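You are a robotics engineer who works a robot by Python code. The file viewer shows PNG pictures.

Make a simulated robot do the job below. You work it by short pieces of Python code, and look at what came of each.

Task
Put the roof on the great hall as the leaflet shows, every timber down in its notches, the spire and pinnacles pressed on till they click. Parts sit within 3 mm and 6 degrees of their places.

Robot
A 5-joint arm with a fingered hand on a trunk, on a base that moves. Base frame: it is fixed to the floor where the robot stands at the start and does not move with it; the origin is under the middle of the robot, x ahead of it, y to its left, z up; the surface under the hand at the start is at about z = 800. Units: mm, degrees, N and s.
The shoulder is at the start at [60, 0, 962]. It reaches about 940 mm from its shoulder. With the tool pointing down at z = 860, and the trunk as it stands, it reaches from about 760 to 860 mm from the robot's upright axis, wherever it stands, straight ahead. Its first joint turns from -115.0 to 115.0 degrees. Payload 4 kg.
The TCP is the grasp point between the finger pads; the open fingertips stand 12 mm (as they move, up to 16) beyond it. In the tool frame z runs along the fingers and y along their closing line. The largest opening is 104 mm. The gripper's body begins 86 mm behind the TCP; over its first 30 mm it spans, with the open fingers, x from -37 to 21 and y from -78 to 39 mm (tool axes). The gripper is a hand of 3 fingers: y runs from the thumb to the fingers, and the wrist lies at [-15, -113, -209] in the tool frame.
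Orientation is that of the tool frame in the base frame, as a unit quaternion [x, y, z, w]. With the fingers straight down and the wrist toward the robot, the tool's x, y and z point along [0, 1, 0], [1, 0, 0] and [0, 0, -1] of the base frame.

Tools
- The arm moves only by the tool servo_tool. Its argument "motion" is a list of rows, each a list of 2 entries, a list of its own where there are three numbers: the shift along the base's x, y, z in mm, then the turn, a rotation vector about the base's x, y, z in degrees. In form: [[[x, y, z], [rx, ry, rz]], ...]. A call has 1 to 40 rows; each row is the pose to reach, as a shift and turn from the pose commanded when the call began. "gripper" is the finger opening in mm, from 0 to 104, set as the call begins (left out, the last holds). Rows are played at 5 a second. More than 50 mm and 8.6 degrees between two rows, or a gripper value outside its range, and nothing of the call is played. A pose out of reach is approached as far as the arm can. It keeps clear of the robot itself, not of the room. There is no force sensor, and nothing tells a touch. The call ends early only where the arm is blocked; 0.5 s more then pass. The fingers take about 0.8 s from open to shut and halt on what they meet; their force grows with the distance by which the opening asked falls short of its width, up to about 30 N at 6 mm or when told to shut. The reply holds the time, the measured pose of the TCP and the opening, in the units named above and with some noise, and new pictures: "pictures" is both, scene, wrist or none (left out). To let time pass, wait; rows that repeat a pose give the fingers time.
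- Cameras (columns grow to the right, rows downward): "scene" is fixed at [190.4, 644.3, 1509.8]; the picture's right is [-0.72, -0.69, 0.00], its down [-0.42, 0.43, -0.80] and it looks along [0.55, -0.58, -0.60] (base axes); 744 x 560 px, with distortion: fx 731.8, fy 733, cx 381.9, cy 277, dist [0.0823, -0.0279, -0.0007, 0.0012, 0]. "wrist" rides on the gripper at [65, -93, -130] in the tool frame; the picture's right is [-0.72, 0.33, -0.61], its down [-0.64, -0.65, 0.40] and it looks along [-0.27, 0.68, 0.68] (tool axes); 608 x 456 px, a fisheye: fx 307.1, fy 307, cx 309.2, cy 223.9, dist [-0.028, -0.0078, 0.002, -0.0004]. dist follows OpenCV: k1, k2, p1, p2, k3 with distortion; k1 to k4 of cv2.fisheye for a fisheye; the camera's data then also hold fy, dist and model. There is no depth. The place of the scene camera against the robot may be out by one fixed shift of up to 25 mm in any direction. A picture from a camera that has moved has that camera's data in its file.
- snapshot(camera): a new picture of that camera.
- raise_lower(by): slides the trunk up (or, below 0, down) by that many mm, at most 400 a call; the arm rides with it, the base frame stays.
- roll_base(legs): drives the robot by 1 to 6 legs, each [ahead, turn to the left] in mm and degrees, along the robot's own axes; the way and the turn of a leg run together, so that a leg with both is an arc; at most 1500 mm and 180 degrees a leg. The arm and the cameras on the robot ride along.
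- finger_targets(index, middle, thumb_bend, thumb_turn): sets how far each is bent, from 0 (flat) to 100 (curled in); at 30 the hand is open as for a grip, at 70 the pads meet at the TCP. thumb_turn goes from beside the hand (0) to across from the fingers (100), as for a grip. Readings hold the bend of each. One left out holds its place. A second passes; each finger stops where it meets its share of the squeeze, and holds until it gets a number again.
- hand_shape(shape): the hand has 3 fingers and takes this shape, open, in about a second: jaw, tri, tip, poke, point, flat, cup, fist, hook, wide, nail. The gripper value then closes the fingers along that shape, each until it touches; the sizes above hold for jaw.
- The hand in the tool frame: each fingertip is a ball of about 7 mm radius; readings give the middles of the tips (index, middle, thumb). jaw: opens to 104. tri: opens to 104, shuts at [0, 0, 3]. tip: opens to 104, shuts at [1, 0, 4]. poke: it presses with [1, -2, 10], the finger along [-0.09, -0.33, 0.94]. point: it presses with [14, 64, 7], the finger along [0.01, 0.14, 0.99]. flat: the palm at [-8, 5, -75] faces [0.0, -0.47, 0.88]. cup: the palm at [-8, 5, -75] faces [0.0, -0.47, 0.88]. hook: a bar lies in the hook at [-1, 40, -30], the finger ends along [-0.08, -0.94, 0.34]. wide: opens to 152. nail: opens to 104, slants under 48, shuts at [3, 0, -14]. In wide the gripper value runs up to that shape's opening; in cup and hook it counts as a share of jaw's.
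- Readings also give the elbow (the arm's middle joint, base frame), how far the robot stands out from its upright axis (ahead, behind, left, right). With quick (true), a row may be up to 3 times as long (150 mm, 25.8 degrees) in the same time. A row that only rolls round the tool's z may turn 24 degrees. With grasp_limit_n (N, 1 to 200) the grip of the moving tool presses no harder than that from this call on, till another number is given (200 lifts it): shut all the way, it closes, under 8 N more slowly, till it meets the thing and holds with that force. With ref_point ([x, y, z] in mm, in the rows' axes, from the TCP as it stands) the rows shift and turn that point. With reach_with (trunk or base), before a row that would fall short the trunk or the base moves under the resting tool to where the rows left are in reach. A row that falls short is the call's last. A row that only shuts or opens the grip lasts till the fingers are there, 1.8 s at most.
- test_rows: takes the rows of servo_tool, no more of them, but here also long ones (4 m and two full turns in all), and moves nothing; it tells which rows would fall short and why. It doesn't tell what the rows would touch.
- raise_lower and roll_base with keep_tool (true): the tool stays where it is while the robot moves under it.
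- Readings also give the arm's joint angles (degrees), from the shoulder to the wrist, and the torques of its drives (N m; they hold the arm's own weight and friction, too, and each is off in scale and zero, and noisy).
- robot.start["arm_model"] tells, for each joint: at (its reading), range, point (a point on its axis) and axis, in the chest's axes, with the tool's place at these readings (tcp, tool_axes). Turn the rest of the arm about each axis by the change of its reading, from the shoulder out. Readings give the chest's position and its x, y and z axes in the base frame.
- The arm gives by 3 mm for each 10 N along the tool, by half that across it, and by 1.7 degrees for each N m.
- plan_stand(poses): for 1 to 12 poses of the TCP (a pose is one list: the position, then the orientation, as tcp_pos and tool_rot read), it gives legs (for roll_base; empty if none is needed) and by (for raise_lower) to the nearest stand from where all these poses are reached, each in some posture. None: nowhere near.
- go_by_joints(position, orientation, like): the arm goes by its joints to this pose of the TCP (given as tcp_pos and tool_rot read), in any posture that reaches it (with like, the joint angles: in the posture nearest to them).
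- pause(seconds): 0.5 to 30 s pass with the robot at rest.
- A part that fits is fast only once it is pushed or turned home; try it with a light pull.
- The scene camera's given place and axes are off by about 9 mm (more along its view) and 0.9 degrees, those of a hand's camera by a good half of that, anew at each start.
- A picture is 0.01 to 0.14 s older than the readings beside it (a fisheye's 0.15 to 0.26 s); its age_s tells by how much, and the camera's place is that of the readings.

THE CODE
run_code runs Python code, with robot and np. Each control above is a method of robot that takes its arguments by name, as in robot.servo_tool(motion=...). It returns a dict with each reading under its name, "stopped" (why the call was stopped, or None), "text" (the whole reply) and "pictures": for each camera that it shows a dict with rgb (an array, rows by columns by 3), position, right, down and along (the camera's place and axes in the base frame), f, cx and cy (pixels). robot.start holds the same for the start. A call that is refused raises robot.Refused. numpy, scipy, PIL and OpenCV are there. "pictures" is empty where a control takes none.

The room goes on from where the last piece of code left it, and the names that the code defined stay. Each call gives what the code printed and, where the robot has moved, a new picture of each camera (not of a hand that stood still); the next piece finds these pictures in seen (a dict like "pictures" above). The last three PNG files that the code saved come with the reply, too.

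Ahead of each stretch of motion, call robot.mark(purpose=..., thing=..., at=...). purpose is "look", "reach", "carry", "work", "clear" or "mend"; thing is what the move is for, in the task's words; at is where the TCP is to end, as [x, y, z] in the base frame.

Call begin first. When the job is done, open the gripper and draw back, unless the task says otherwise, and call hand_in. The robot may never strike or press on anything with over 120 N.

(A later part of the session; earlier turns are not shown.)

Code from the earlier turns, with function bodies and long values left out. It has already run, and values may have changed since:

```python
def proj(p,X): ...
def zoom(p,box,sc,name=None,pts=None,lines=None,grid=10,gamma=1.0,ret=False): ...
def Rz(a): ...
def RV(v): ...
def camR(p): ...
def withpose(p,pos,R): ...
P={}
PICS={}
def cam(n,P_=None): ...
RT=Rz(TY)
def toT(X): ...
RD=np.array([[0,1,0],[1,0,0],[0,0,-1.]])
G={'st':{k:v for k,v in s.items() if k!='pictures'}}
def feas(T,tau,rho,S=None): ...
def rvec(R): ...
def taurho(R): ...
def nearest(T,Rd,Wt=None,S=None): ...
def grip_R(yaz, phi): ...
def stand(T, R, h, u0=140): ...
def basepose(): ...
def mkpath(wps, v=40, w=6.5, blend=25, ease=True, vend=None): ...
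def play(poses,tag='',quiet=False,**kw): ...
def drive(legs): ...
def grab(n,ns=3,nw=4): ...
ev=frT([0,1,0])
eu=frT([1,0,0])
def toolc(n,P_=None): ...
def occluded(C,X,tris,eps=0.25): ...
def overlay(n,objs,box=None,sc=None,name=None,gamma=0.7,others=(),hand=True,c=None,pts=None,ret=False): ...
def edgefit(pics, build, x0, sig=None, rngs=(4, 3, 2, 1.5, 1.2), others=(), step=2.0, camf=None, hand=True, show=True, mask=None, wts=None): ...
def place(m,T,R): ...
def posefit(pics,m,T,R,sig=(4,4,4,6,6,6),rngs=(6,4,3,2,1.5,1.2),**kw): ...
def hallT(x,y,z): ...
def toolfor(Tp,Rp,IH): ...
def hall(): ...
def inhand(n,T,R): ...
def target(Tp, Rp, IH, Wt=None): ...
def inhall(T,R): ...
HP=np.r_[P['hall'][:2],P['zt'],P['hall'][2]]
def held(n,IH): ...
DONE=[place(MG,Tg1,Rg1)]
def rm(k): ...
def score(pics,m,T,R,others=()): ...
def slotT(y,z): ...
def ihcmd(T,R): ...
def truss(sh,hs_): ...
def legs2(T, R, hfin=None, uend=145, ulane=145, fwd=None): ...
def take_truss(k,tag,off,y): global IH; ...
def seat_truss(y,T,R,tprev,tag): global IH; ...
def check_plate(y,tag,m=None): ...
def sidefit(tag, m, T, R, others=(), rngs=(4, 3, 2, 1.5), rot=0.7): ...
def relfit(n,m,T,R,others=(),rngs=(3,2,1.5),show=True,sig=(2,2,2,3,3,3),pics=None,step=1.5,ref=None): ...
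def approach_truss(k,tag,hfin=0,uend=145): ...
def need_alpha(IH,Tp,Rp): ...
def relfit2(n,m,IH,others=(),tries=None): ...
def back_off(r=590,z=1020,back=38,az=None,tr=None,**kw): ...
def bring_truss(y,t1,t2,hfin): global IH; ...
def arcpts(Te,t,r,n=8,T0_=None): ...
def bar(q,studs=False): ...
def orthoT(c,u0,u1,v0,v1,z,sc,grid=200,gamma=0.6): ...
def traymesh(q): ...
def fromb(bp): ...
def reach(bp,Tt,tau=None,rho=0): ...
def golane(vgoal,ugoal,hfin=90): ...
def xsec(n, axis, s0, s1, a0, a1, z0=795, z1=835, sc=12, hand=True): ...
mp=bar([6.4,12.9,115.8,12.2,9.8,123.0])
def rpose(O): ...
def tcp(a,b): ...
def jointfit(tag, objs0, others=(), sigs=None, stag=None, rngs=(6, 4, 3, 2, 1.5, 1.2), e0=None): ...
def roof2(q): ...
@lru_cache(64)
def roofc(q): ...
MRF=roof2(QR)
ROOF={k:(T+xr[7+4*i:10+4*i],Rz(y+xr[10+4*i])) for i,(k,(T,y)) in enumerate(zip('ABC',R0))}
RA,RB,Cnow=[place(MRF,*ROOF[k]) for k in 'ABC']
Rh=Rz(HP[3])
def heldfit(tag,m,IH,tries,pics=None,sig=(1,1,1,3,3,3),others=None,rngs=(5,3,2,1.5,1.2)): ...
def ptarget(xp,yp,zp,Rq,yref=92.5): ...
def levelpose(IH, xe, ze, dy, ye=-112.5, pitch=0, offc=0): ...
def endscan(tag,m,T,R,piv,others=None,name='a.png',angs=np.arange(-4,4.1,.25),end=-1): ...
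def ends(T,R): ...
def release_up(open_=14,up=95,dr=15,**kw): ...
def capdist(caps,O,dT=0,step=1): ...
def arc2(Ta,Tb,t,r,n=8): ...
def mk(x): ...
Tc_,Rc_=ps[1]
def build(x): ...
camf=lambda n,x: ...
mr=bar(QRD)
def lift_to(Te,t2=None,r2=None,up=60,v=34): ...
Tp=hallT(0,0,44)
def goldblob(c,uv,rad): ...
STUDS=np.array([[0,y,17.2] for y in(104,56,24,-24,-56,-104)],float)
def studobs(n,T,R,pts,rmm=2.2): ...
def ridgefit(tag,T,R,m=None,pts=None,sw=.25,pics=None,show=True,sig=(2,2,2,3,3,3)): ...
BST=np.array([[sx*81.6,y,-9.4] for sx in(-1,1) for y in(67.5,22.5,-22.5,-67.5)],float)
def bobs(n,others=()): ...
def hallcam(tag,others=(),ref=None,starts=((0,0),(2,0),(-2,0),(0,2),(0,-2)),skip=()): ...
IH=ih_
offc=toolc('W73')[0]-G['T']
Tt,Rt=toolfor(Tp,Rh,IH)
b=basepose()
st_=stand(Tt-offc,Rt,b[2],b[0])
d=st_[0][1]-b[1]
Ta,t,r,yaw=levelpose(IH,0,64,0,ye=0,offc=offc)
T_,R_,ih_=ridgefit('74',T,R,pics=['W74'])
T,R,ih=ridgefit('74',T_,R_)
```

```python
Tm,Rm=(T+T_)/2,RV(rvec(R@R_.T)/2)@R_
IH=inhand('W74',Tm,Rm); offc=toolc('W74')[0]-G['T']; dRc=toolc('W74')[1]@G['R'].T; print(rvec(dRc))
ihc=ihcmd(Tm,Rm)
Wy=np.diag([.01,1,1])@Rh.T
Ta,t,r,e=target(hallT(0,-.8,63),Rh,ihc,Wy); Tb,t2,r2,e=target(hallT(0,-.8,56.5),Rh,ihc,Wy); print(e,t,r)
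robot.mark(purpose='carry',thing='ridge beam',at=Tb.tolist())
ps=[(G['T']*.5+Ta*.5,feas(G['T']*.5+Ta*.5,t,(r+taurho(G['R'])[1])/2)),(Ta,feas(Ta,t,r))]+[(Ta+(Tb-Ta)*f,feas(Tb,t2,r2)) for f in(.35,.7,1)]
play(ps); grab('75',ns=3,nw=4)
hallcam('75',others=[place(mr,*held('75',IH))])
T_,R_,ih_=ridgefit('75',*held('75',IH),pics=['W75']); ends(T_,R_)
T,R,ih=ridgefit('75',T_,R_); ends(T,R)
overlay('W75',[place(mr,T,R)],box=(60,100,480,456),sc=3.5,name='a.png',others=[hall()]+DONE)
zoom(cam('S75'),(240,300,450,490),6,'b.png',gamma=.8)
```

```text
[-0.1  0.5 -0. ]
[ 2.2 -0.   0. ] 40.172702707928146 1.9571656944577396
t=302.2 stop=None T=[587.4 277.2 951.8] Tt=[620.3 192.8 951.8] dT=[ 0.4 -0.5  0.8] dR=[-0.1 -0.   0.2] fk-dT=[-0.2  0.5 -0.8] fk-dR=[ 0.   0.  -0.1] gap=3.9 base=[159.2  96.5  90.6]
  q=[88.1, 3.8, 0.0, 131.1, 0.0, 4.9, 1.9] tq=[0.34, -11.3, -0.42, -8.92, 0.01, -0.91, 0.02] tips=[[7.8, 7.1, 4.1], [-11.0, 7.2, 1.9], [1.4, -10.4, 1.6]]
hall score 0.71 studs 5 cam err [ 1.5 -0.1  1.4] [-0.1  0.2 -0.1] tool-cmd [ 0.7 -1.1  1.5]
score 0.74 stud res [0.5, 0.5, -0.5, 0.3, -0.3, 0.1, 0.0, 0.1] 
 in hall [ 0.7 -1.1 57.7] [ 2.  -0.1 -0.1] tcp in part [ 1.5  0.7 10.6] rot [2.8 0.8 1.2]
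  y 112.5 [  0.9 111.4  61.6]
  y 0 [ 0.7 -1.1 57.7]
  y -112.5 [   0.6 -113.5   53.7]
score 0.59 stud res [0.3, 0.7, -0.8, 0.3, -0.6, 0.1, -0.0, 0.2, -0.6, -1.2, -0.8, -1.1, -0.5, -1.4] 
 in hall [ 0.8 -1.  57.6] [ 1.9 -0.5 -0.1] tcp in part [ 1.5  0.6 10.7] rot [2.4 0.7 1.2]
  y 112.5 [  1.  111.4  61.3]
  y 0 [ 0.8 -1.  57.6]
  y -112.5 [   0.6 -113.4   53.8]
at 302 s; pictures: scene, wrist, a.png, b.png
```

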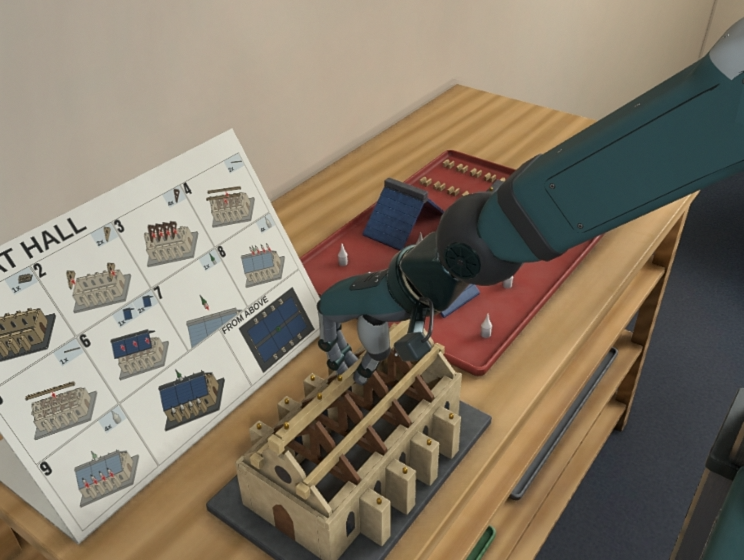

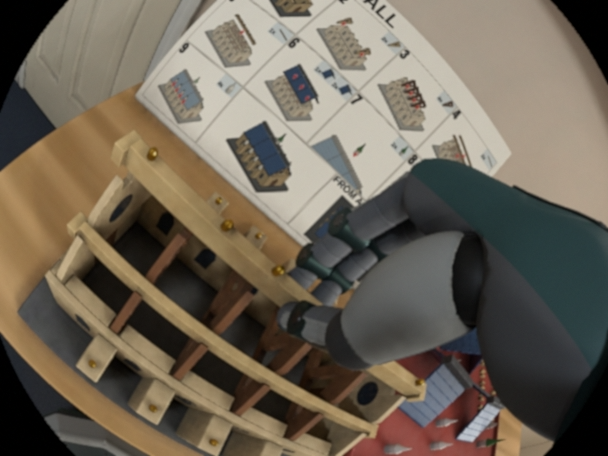

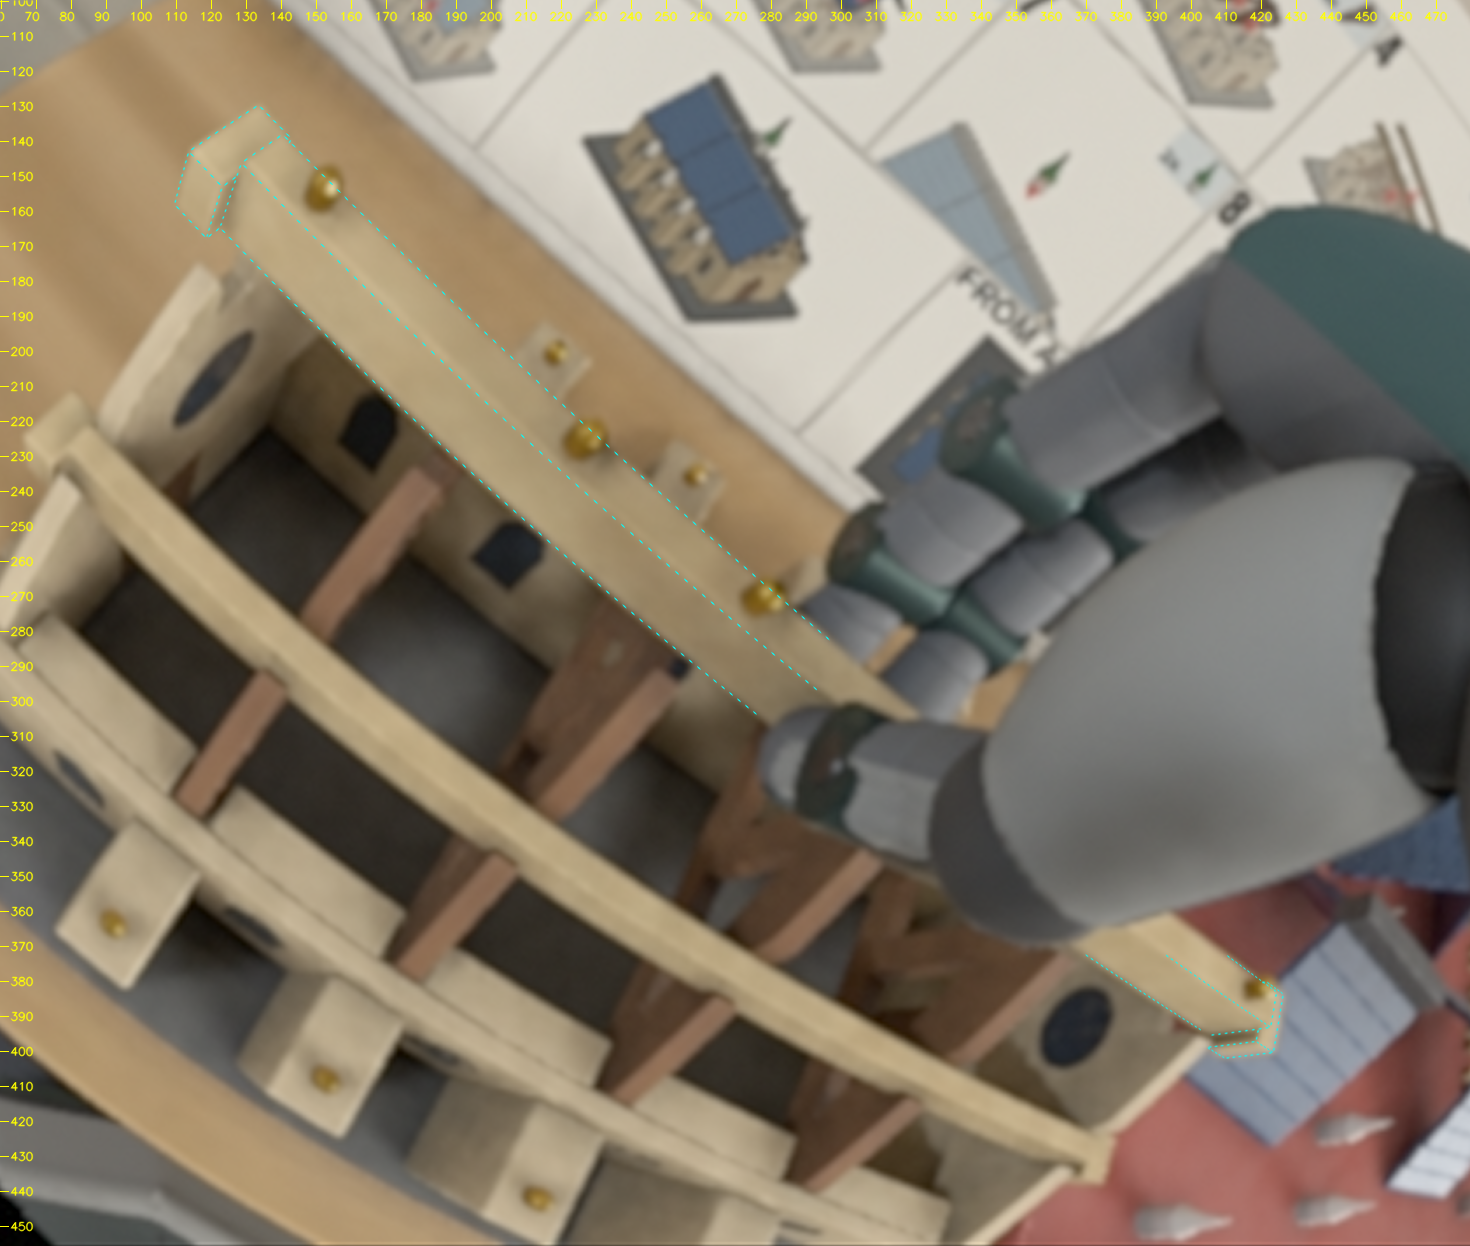

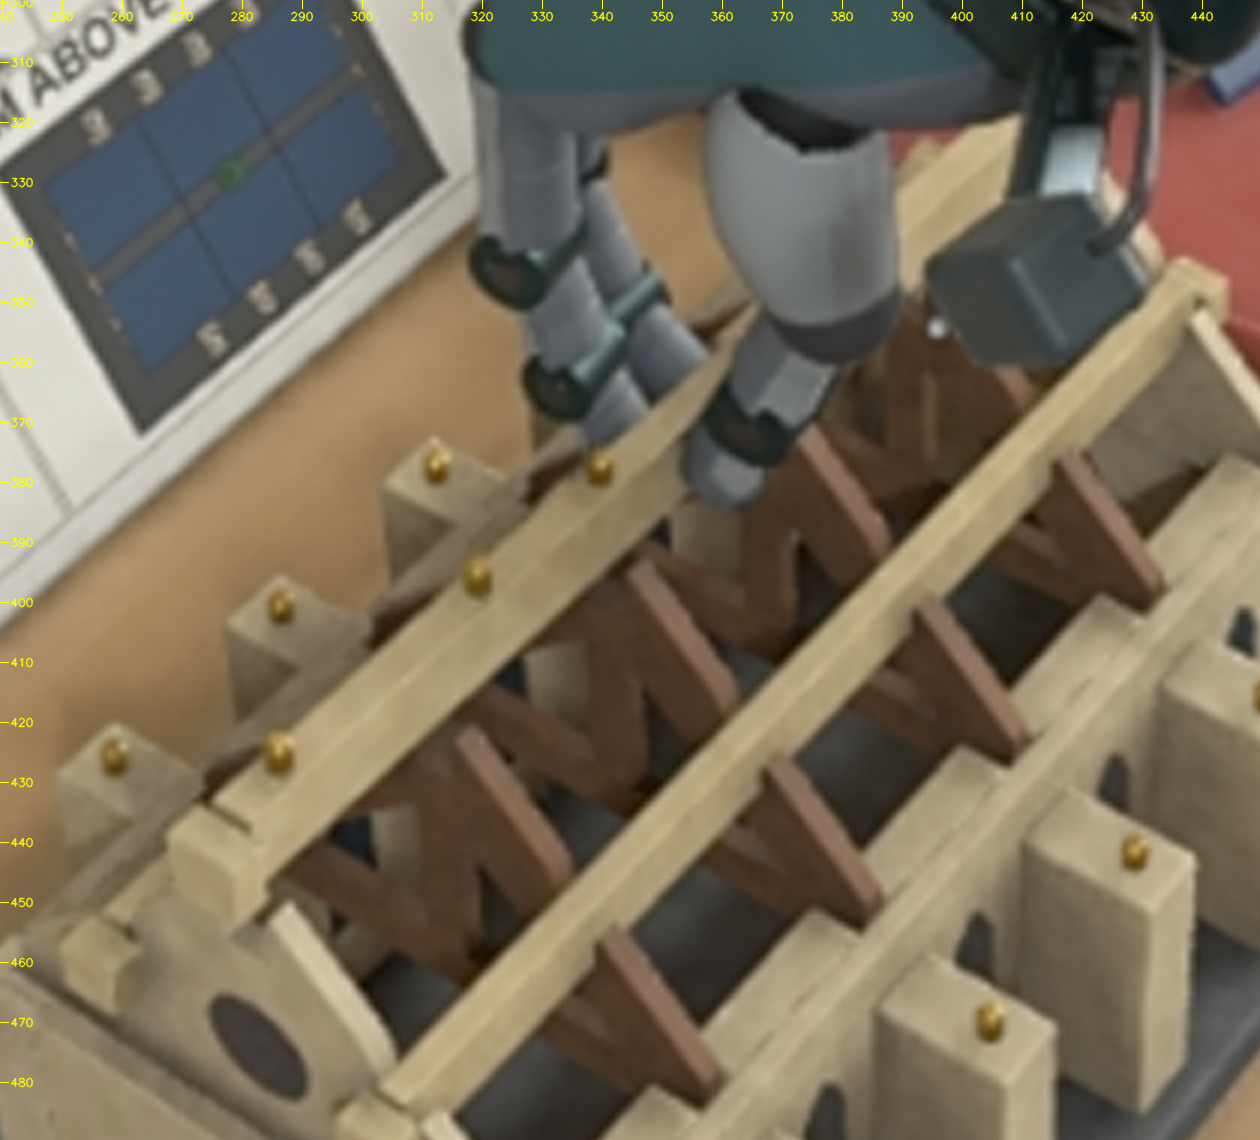

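```python
t,r,_=taurho(G['R']); T0_=G['T'].copy(); IH=ih
seq=[(-.2,.6,-1,0),(-.3,1.0,-3,0),(-.3,1.1,-5.5,0),(-.3,1.0,-8,-.5),(-.3,.9,-10.5,-1.3),(-.3,.9,-12.5,-2.),(-.3,.9,-13.2,-2.3)]
ps=[(T0_+Rh@np.array(s[:3]),feas(T0_+Rh@np.array(s[:3]),t,r+s[3])) for s in seq]
robot.mark(purpose='carry',thing='ridge beam',at=ps[-1][0].tolist())
play(ps); grab('76',ns=3,nw=4)
hallcam('76',others=[place(mr,*held('76',IH))])
T,R,ih=heldfit('76',mr,IH,[(0,y,z) for z in(0,2) for y in(-2,0,2)],pics=['W76','S76'])
T,R,ih=ridgefit('76',T,R); ends(T,R)
overlay('W76',[place(mr,T,R)],box=(60,100,480,456),sc=3.5,name='a.png',others=[hall()]+DONE)
zoom(cam('S76'),(240,300,450,490),6,'b.png',gamma=.8)
```

```text
t=304.0 stop=None T=[587.2 278.4 940. ] Tt=[620.2 194.  940. ] dT=[ 0.7 -0.2  2.2] dR=[ 0.1 -0.1 -0.3] fk-dT=[-0.9 -0.4 -0.8] fk-dR=[0.  0.  0.1] gap=4.3 base=[159.   96.5  90.6]
  q=[87.9, 5.2, 0.0, 131.8, 0.0, 2.8, -0.2] tq=[0.47, -10.2, -0.39, -7.55, 0.03, -0.43, -0.04] tips=[[6.4, 6.9, 4.4], [-11.0, 7.2, 1.9], [1.4, -10.4, 1.6]]
hall score 0.72 studs 5 cam err [ 1.1  0.1 -0.2] [-0.2  0.2 -0.1] tool-cmd [ 0.1 -1.1  1.4]
score 0.82 in hall [-0.5 -0.9 45. ] [-0.1  0.2  0.2] tcp in part [ 1.8  1.  10.1] rot [ 0.7 -0.7  1.4]
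score 0.82 in hall [-0.5 -0.9 44.9] [-0.1  0.2  0.2] tcp in part [ 1.8  1.  10.1] rot [ 0.7 -0.7  1.4]
score 0.82 in hall [-0.5 -0.9 44.9] [-0.1  0.2  0.2] tcp in part [ 1.8  1.  10.1] rot [ 0.7 -0.7  1.4]
score 0.79 stud res [0.1, 0.4, -0.4, 0.3, 0.1, 0.3, 0.0, 0.2, -0.3, -0.2, 0.2, -0.0, -0.4, -0.4] 
 in hall [-0.5 -0.4 44.9] [-0.2  0.4  0.1] tcp in part [ 1.7  0.5 10.2] rot [ 3.3 -0.1  2.7]
  y 112.5 [ -0.7 112.1  44.5]
  y 0 [-0.5 -0.4 44.9]
  y -112.5 [  -0.2 -112.9   45.3]
at 304 s; pictures: scene, wrist, a.png, b.png
```

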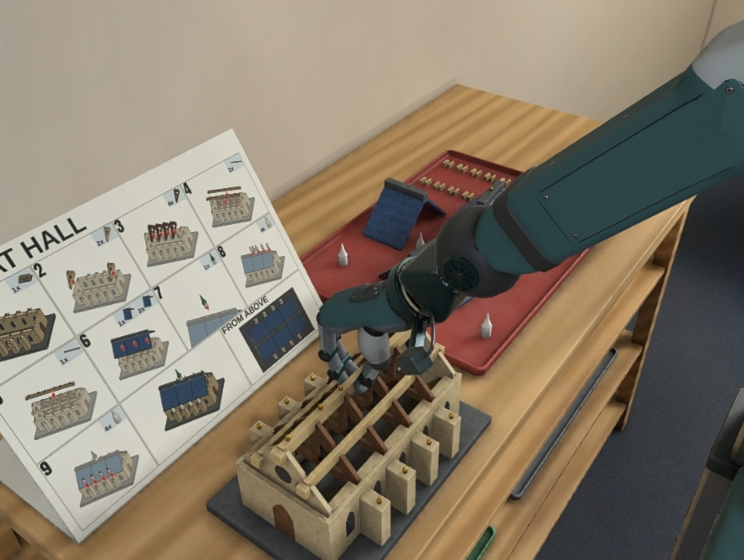

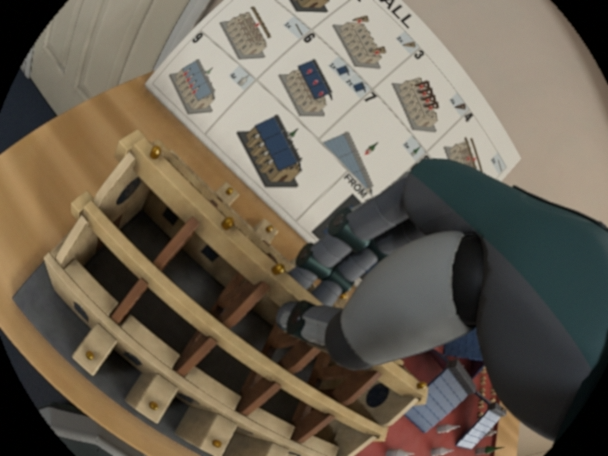

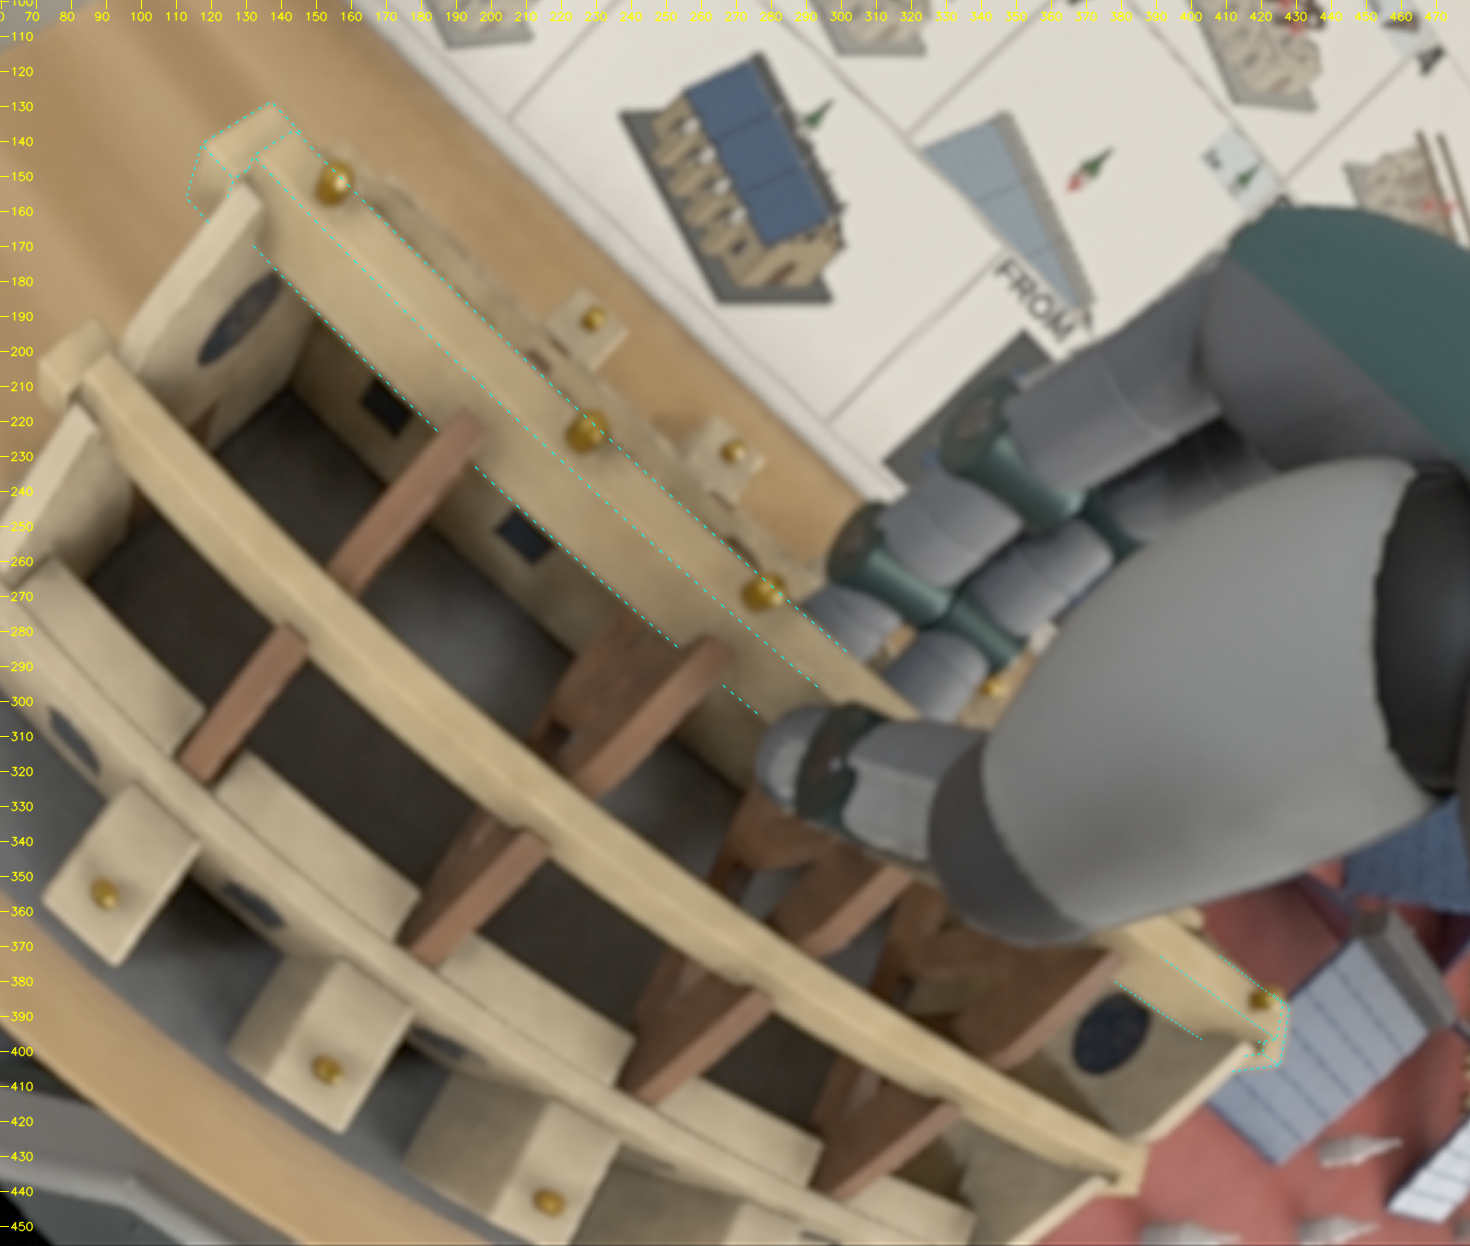

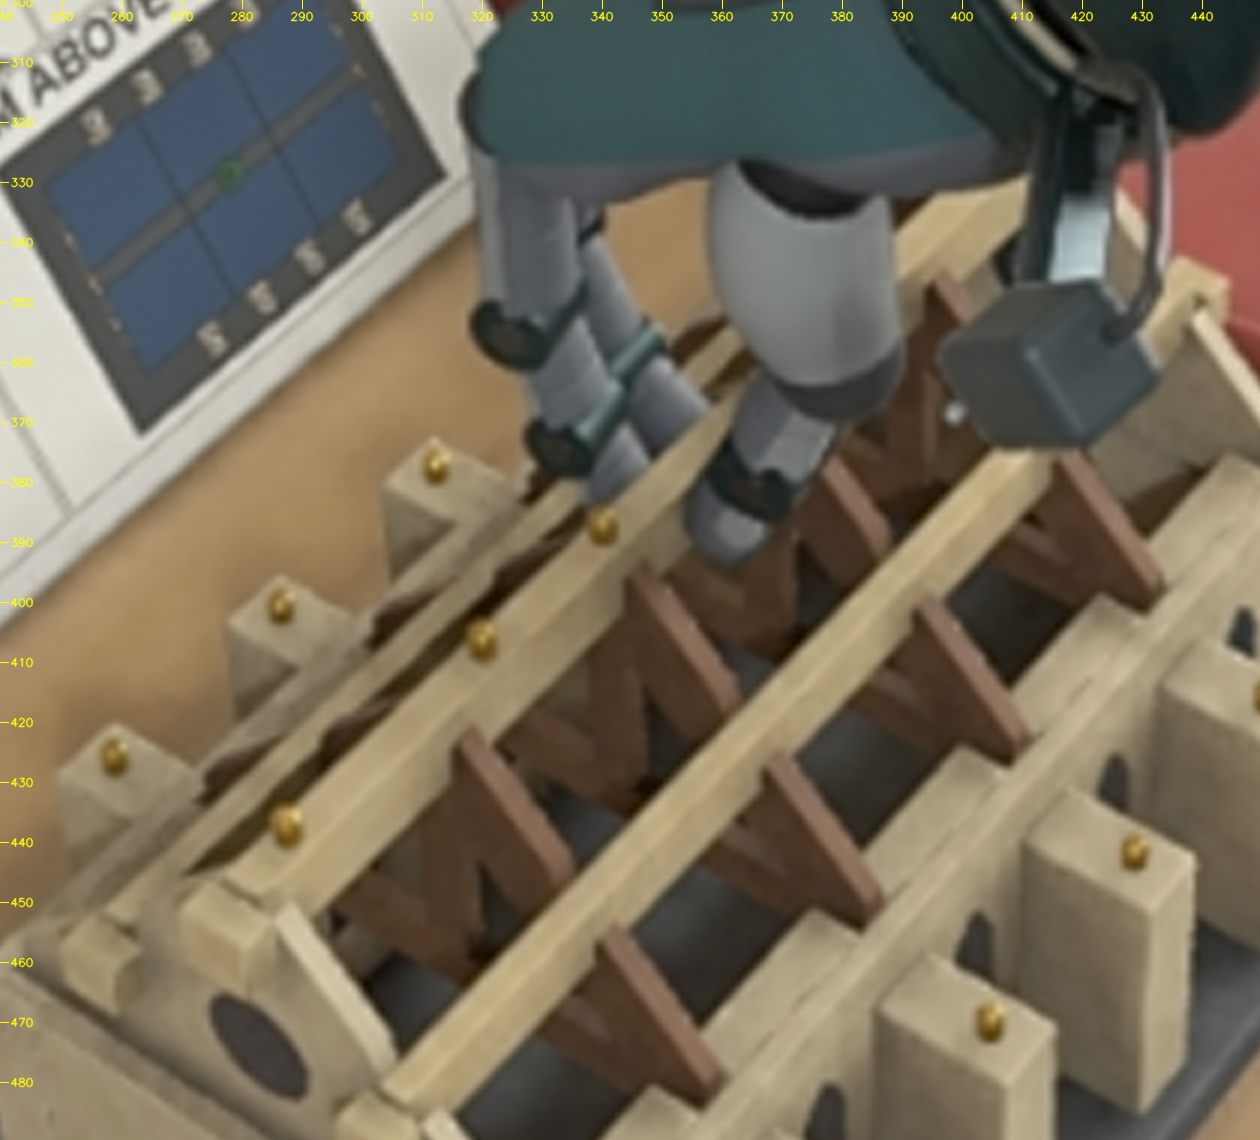

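```python
best=None
for d in[(0,-10),(-4,-10),(4,-10),(0,-14),(0,-6)]:
    Tq,Rq_=posefit(['S69'],MRF,ROOF['A'][0]+eu*d[0]+ev*d[1],ROOF['A'][1],sig=(4,4,.1,.05,.05,4),others=[RB,Cnow],show=False); sc=score(['S69'],MRF,Tq,Rq_,[RB,Cnow])
    if best is None or sc>best[0]: best=(sc,Tq,Rq_)
print(best[0],toT(best[1]),rvec(RT.T@best[2])); ROOF['A']=best[1:]; RA=place(MRF,*ROOF['A']); ROOF['C']=(Tc_,Rc_); Cnow=place(MRF,Tc_,Rc_)
release_up(24,60,dr=70)
def grasp_roof(k):
    T,R=ROOF[k]; return T+R@np.array([1.5,0,75.]),grip_R(rvec(R)[2],0)
Tg,Rg=grasp_roof('A'); b=basepose(); st_=stand(Tg,Rg,b[2],b[0]+2); d=st_[0][1]-b[1]; print(st_,d)
G['thing']='roof section'; robot.mark(purpose='reach',thing='roof section',at=Tg.tolist())
drive([[d,0]]); grab('77',ns=5,nw=3)
T,R=hallT(0,0,44.5),Rh
pts=STUDS; obs=studobs('S77',T,R,STUDS); print([(i,d.round(1).tolist()) for i,q,d in obs])
T,R=posefit(['S77'],mr,T,R,sig=(.7,.7,1.5,.5,1,.4),rngs=(3,2,1.5),others=[hall()]+DONE,step=1.5); print('ridge',*inhall(T,R))
zoom(cam('S77'),(230,300,470,520),5.5,'b.png',gamma=.8)
```

```text
0.820543361469793 [ 730.4 -130.2  805.5] [  0.1   0.  -10.3]
t=306.7 stop=None T=[653.9 294.2 998.5] Tt=[688.5 200.3 998.5] dT=[-0.9  0.3  0.7] dR=[-0.   0.2 -0. ] fk-dT=[-0.4  0.4 -1.1] fk-dR=[-0.  -0.1  0.1] gap=25.8 base=[159.2  96.5  90.6]
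  q=[87.5, 10.7, 0.0, 112.1, 0.0, 20.3, 0.0] tq=[0.09, -14.33, -0.32, -10.12, 0.03, -0.8, 0.04] tips=[[6.8, 19.2, 4.2], [-11.3, 18.2, 2.7], [-0.5, -22.1, 2.8]]
(array([ 161.2, -102.2,   90.6]), np.float64(464.52810141981195), np.float64(-10.28910026803531)) -198.69759711738988
t=308.6 stop=None T=[684.2  97.3 999. ] Tt=[691.1   1.1 999. ] dT=[0. 0. 0.] dR=[-0.1  0.1 -0.1] fk-dT=[ 0.6  0.8 -0.3] fk-dR=[ 0.1 -0.1  0.1] gap=25.8 base=[ 162.6 -101.5   90.6]
  q=[87.6, 10.6, 0.0, 112.2, 0.0, 20.1, -0.1] tq=[0.84, -14.55, -0.3, -10.19, 0.03, -0.75, -0.04] tips=[[6.8, 19.2, 4.2], [-11.3, 18.2, 2.7], [-0.5, -22.1, 2.8]]
[(0, [0.1, -0.1]), (1, [0.6, 0.7]), (2, [0.1, -0.3]), (3, [-0.3, -1.2]), (4, [0.6, 0.3]), (5, [0.7, 0.4])]
fit [-0.63, -0.54, 0.18, 0.14, -0.33, 0.03] +- [0.46, 0.41, 0.65, 0.16, 0.46, 0.09] n {'S77': 541} mad 0.13
ridge [-0.7 -0.4 44.7] [ 0.1 -0.3  0. ]
at 309 s; pictures: scene, wrist, b.png
```

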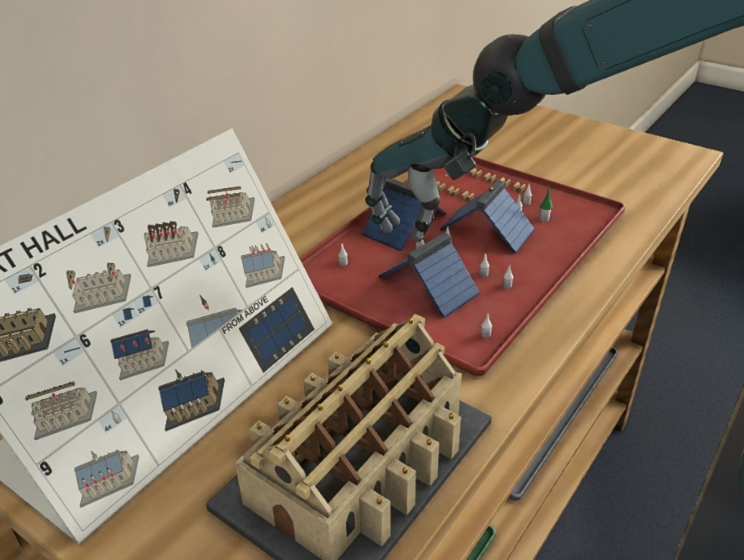

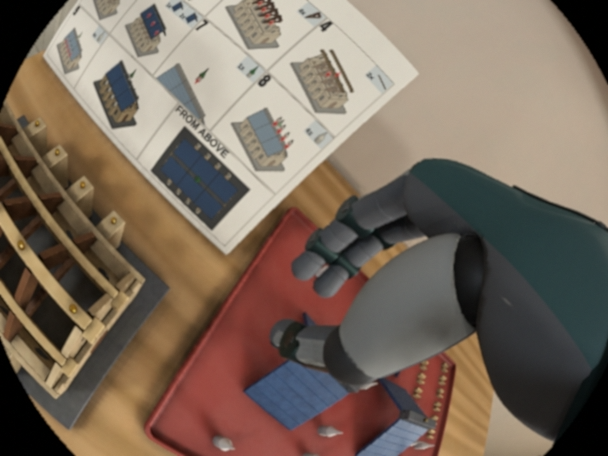

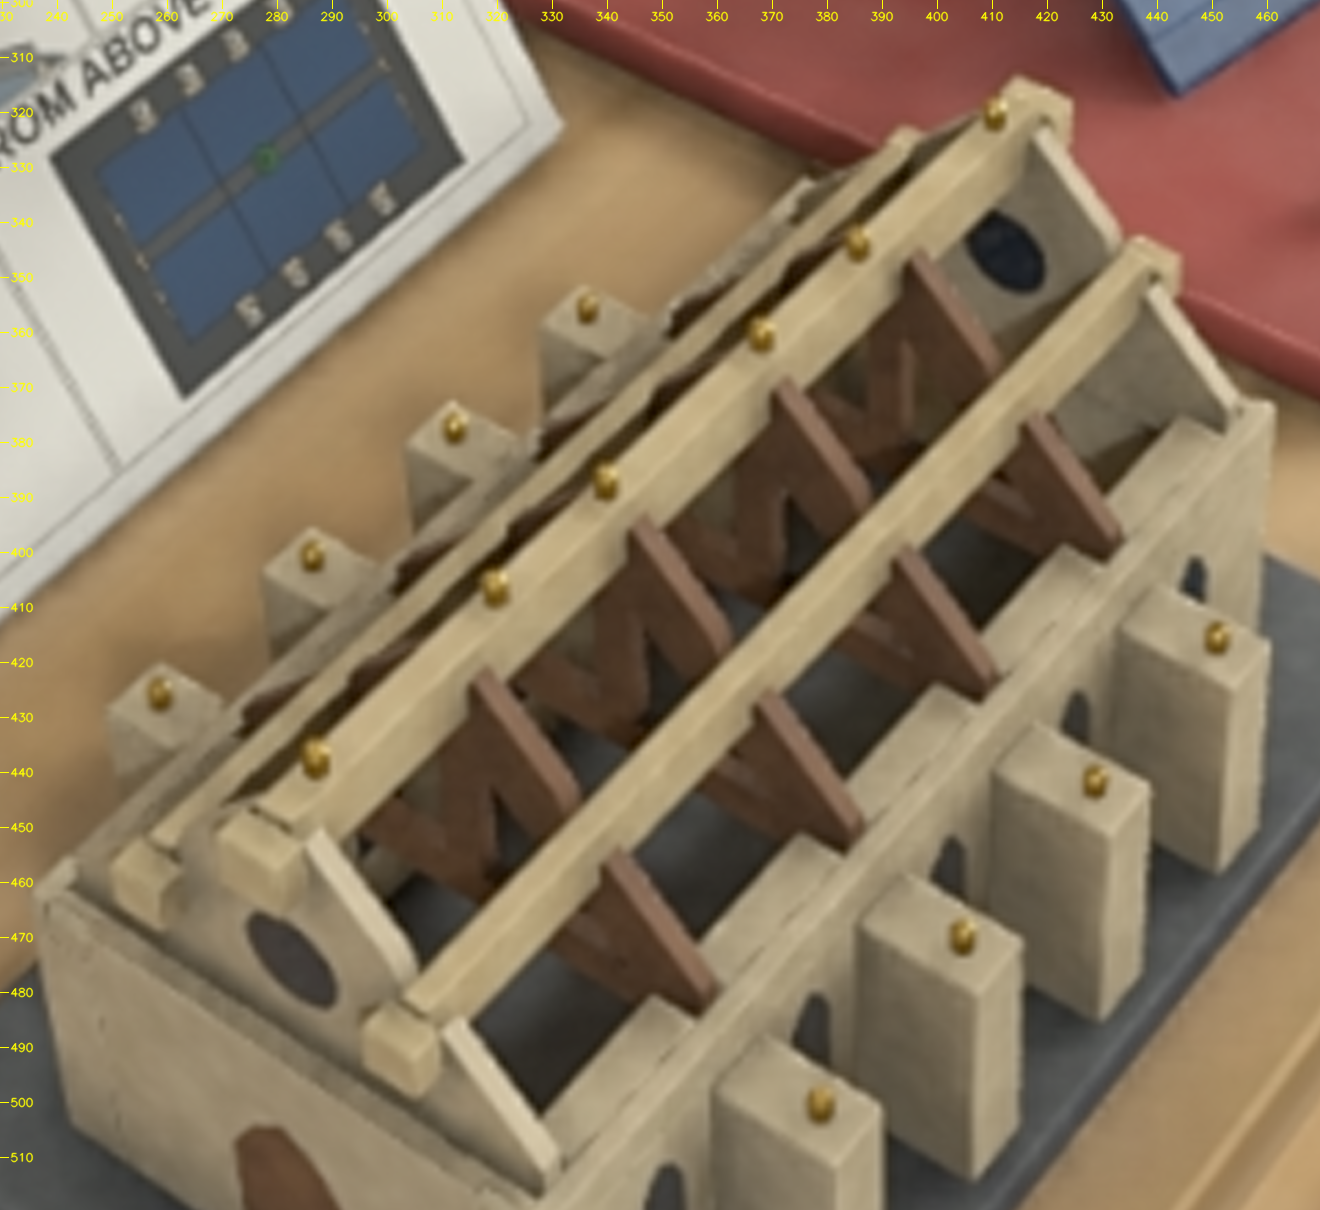

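```python
RIDGE=(hallT(-0.5,-0.4,44.6),Rh); DONE.append(place(mr,*RIDGE))
Th=Tg+[0,0,32]; t,r,e=nearest(Th,Rg); print(t,r,e)
robot.mark(purpose='reach',thing='roof section',at=Th.tolist())
play(mkpath([(Th+[0,0,35],t,r),(Th,t,r)],v=34,blend=25)); grab('78',ns=3,nw=4)
ps=jointfit('78',[(MRF,*ROOF['A']),(MRF,*ROOF['C']),(MRF,*ROOF['B'])],others=[],sigs=[(2,2,.7,.1,.1,1),(.5,.5,.5,.1,.1,.3),(.5,.5,.5,.1,.1,.3)],stag='69')
overlay('W78',[place(MRF,*p) for p in ps],box=(100,150,500,456),sc=4,name='a.png')
```

```text
36.9970539659087 -0.07393275083820684 [-0.  0. -0.]
t=310.4 stop=None T=[742.9 -26.7 911. ] Tt=[ 732.  -129.8  911. ] dT=[-0.1  0.8 -1.5] dR=[0.1 0.2 0.1] fk-dT=[0.4 0.6 0. ] fk-dR=[-0.  -0.  -0.1] gap=25.8 base=[ 162.5 -101.6   90.6]
  q=[100.9, 25.1, 0.0, 107.5, 0.0, 10.6, 0.1] tq=[0.93, -18.79, -0.39, -8.89, 0.05, -0.83, -0.05] tips=[[6.8, 19.2, 4.2], [-11.3, 18.2, 2.7], [-0.5, -22.1, 2.8]]
cam err [-0.8  0.5  3.7] [0.2 0.4 0.1] tool-cmd [-1.3  1.3  0.8]
  part [ 731.2 -130.3  805.2] [ 0.  -0.2 -9.4] moved [ 0.7 -0.  -0.3] score 0.69 0.79
  part [ 733.6 -313.7  805.2] [ 0.  -0.3  5. ] moved [-0.  -0.4  0.1] score 0.78 0.79
  part [ 853.6 -245.6  806.1] [ 0.  -0.  89.5] moved [-0.1  0.3 -0.1] score 0.95 0.87
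at 310 s; pictures: scene, wrist, a.png
```

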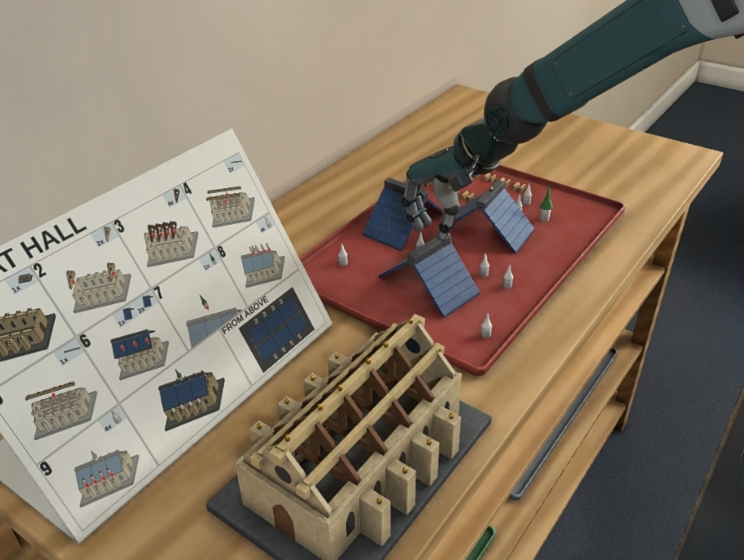

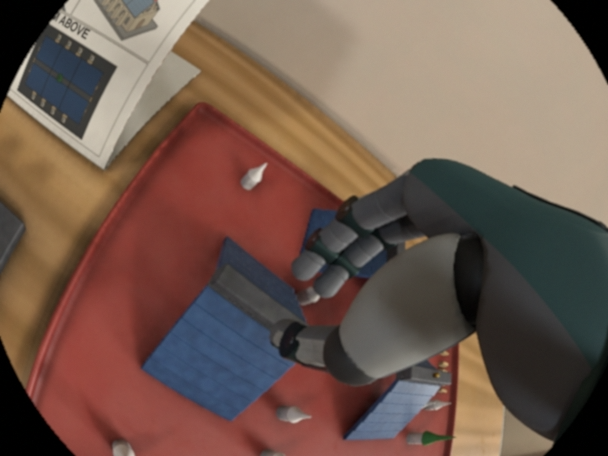

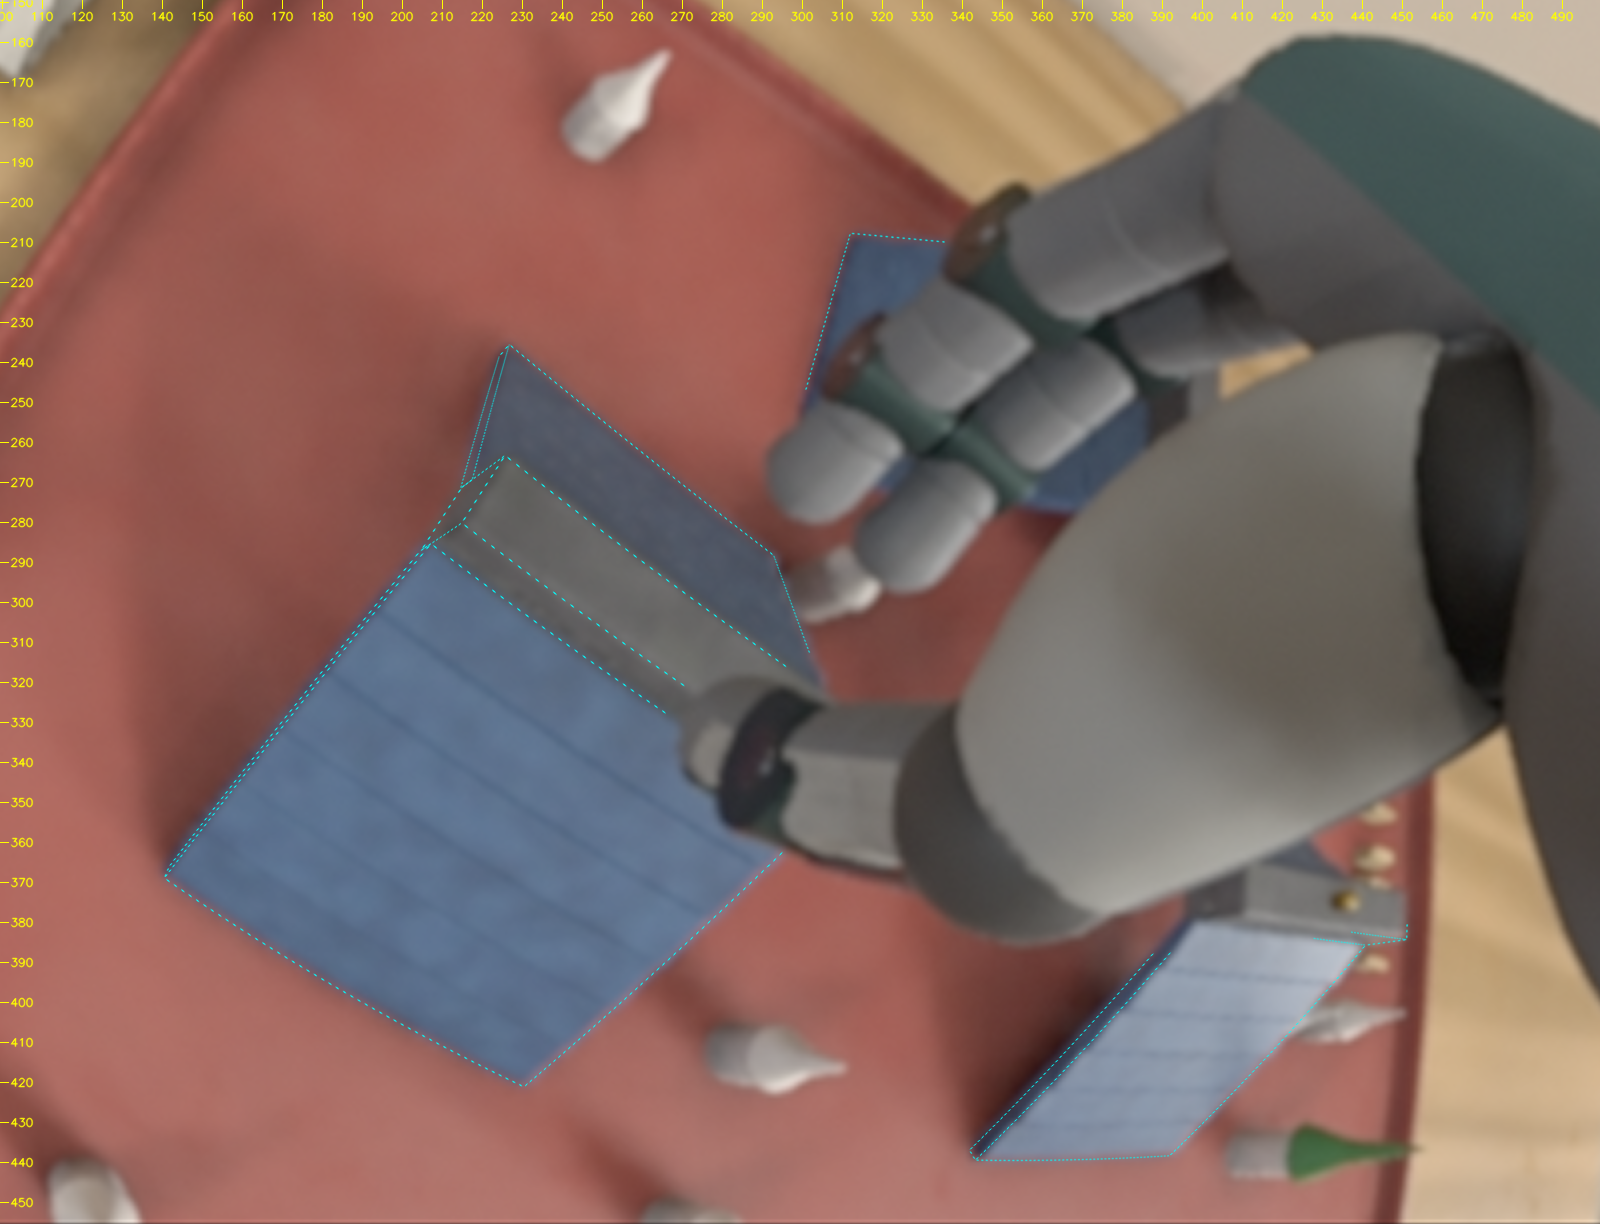

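```python
def pick_roof(k,tag,T,R,force=25):
    off=toolc('W'+tag)[0]-G['T']; R=R@Rz(180) if (R[:,0]@G['R'][:,1])<0 else R
    Tc=T+R@np.array([1.5,.8,75.])-off; t,r,e=nearest(Tc,grip_R(rvec(R)[2],0),np.diag([1,1,1.5])); print('left',e)
    robot.mark(purpose='reach',thing='roof section',at=Tc.tolist())
    play(mkpath([(Tc+[0,0,16],t,r),(Tc,t,r)],v=12,blend=6),quiet=True)
    play([(G['T'],G['R'])],gripper=0,grasp_limit_n=force); return T,R
ROOF['A']=ps[0]; T,R=pick_roof('A','78',*ps[0]); grab('79',ns=3,nw=4)
ps=jointfit('79',[(MRF,T,R),(MRF,*ROOF['C']),(MRF,*ROOF['B'])],others=[],sigs=[(2,2,.7,.3,1,2),(.5,.5,.5,.1,.1,.3),(.5,.5,.5,.1,.1,.3)])
T,R=ps[0]; IH=inhand('W79',T,R); print('tcp in part',-IH[1].T@IH[0],rvec(IH[1]@RD))
overlay('W79',[place(MRF,*p) for p in ps],box=(100,150,500,456),sc=4,name='a.png')
```

```text
left [-0.5  0.  -0.2]
t=313.2 stop=None T=[744.4 -27.4 877.5] Tt=[ 733.3 -130.7  877.5] dT=[-0.5  0.2 -2. ] dR=[ 0.3 -0.3 -0.2] fk-dT=[0.8 0.7 0.1] fk-dR=[-0.1  0.2  0. ] gap=10.7 base=[ 162.6 -101.7   90.6]
  q=[100.9, 28.8, 0.0, 108.3, 0.0, 5.8, -0.6] tq=[0.72, -19.68, -0.31, -8.88, 0.02, -0.86, 0.0] tips=[[5.2, 11.0, 2.9], [-11.6, 12.0, 3.6], [0.1, -11.9, 1.6]]
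cam err [-0.1  0.3  1.6] [0.3 0.  0. ] tool-cmd [-1.2  0.6 -1.2]
  part [ 732.4 -130.9  805.4] [ -0.3  -0.4 -10.1] moved [ 1.3 -0.6  0.1] score 0.63 0.78
  part [ 733.8 -313.5  805.5] [ 0.  -0.2  4.9] moved [ 0.2 -0.2  0.4] score 0.67 0.77
  part [ 853.7 -245.7  805.9] [-0.   0.  89.5] moved [-0.   0.2 -0.3] score 0.93 0.9
tcp in part [ 0.6  0.1 72.9] [-0.3 -0.2  0.3]
at 313 s; pictures: scene, wrist, a.png
```

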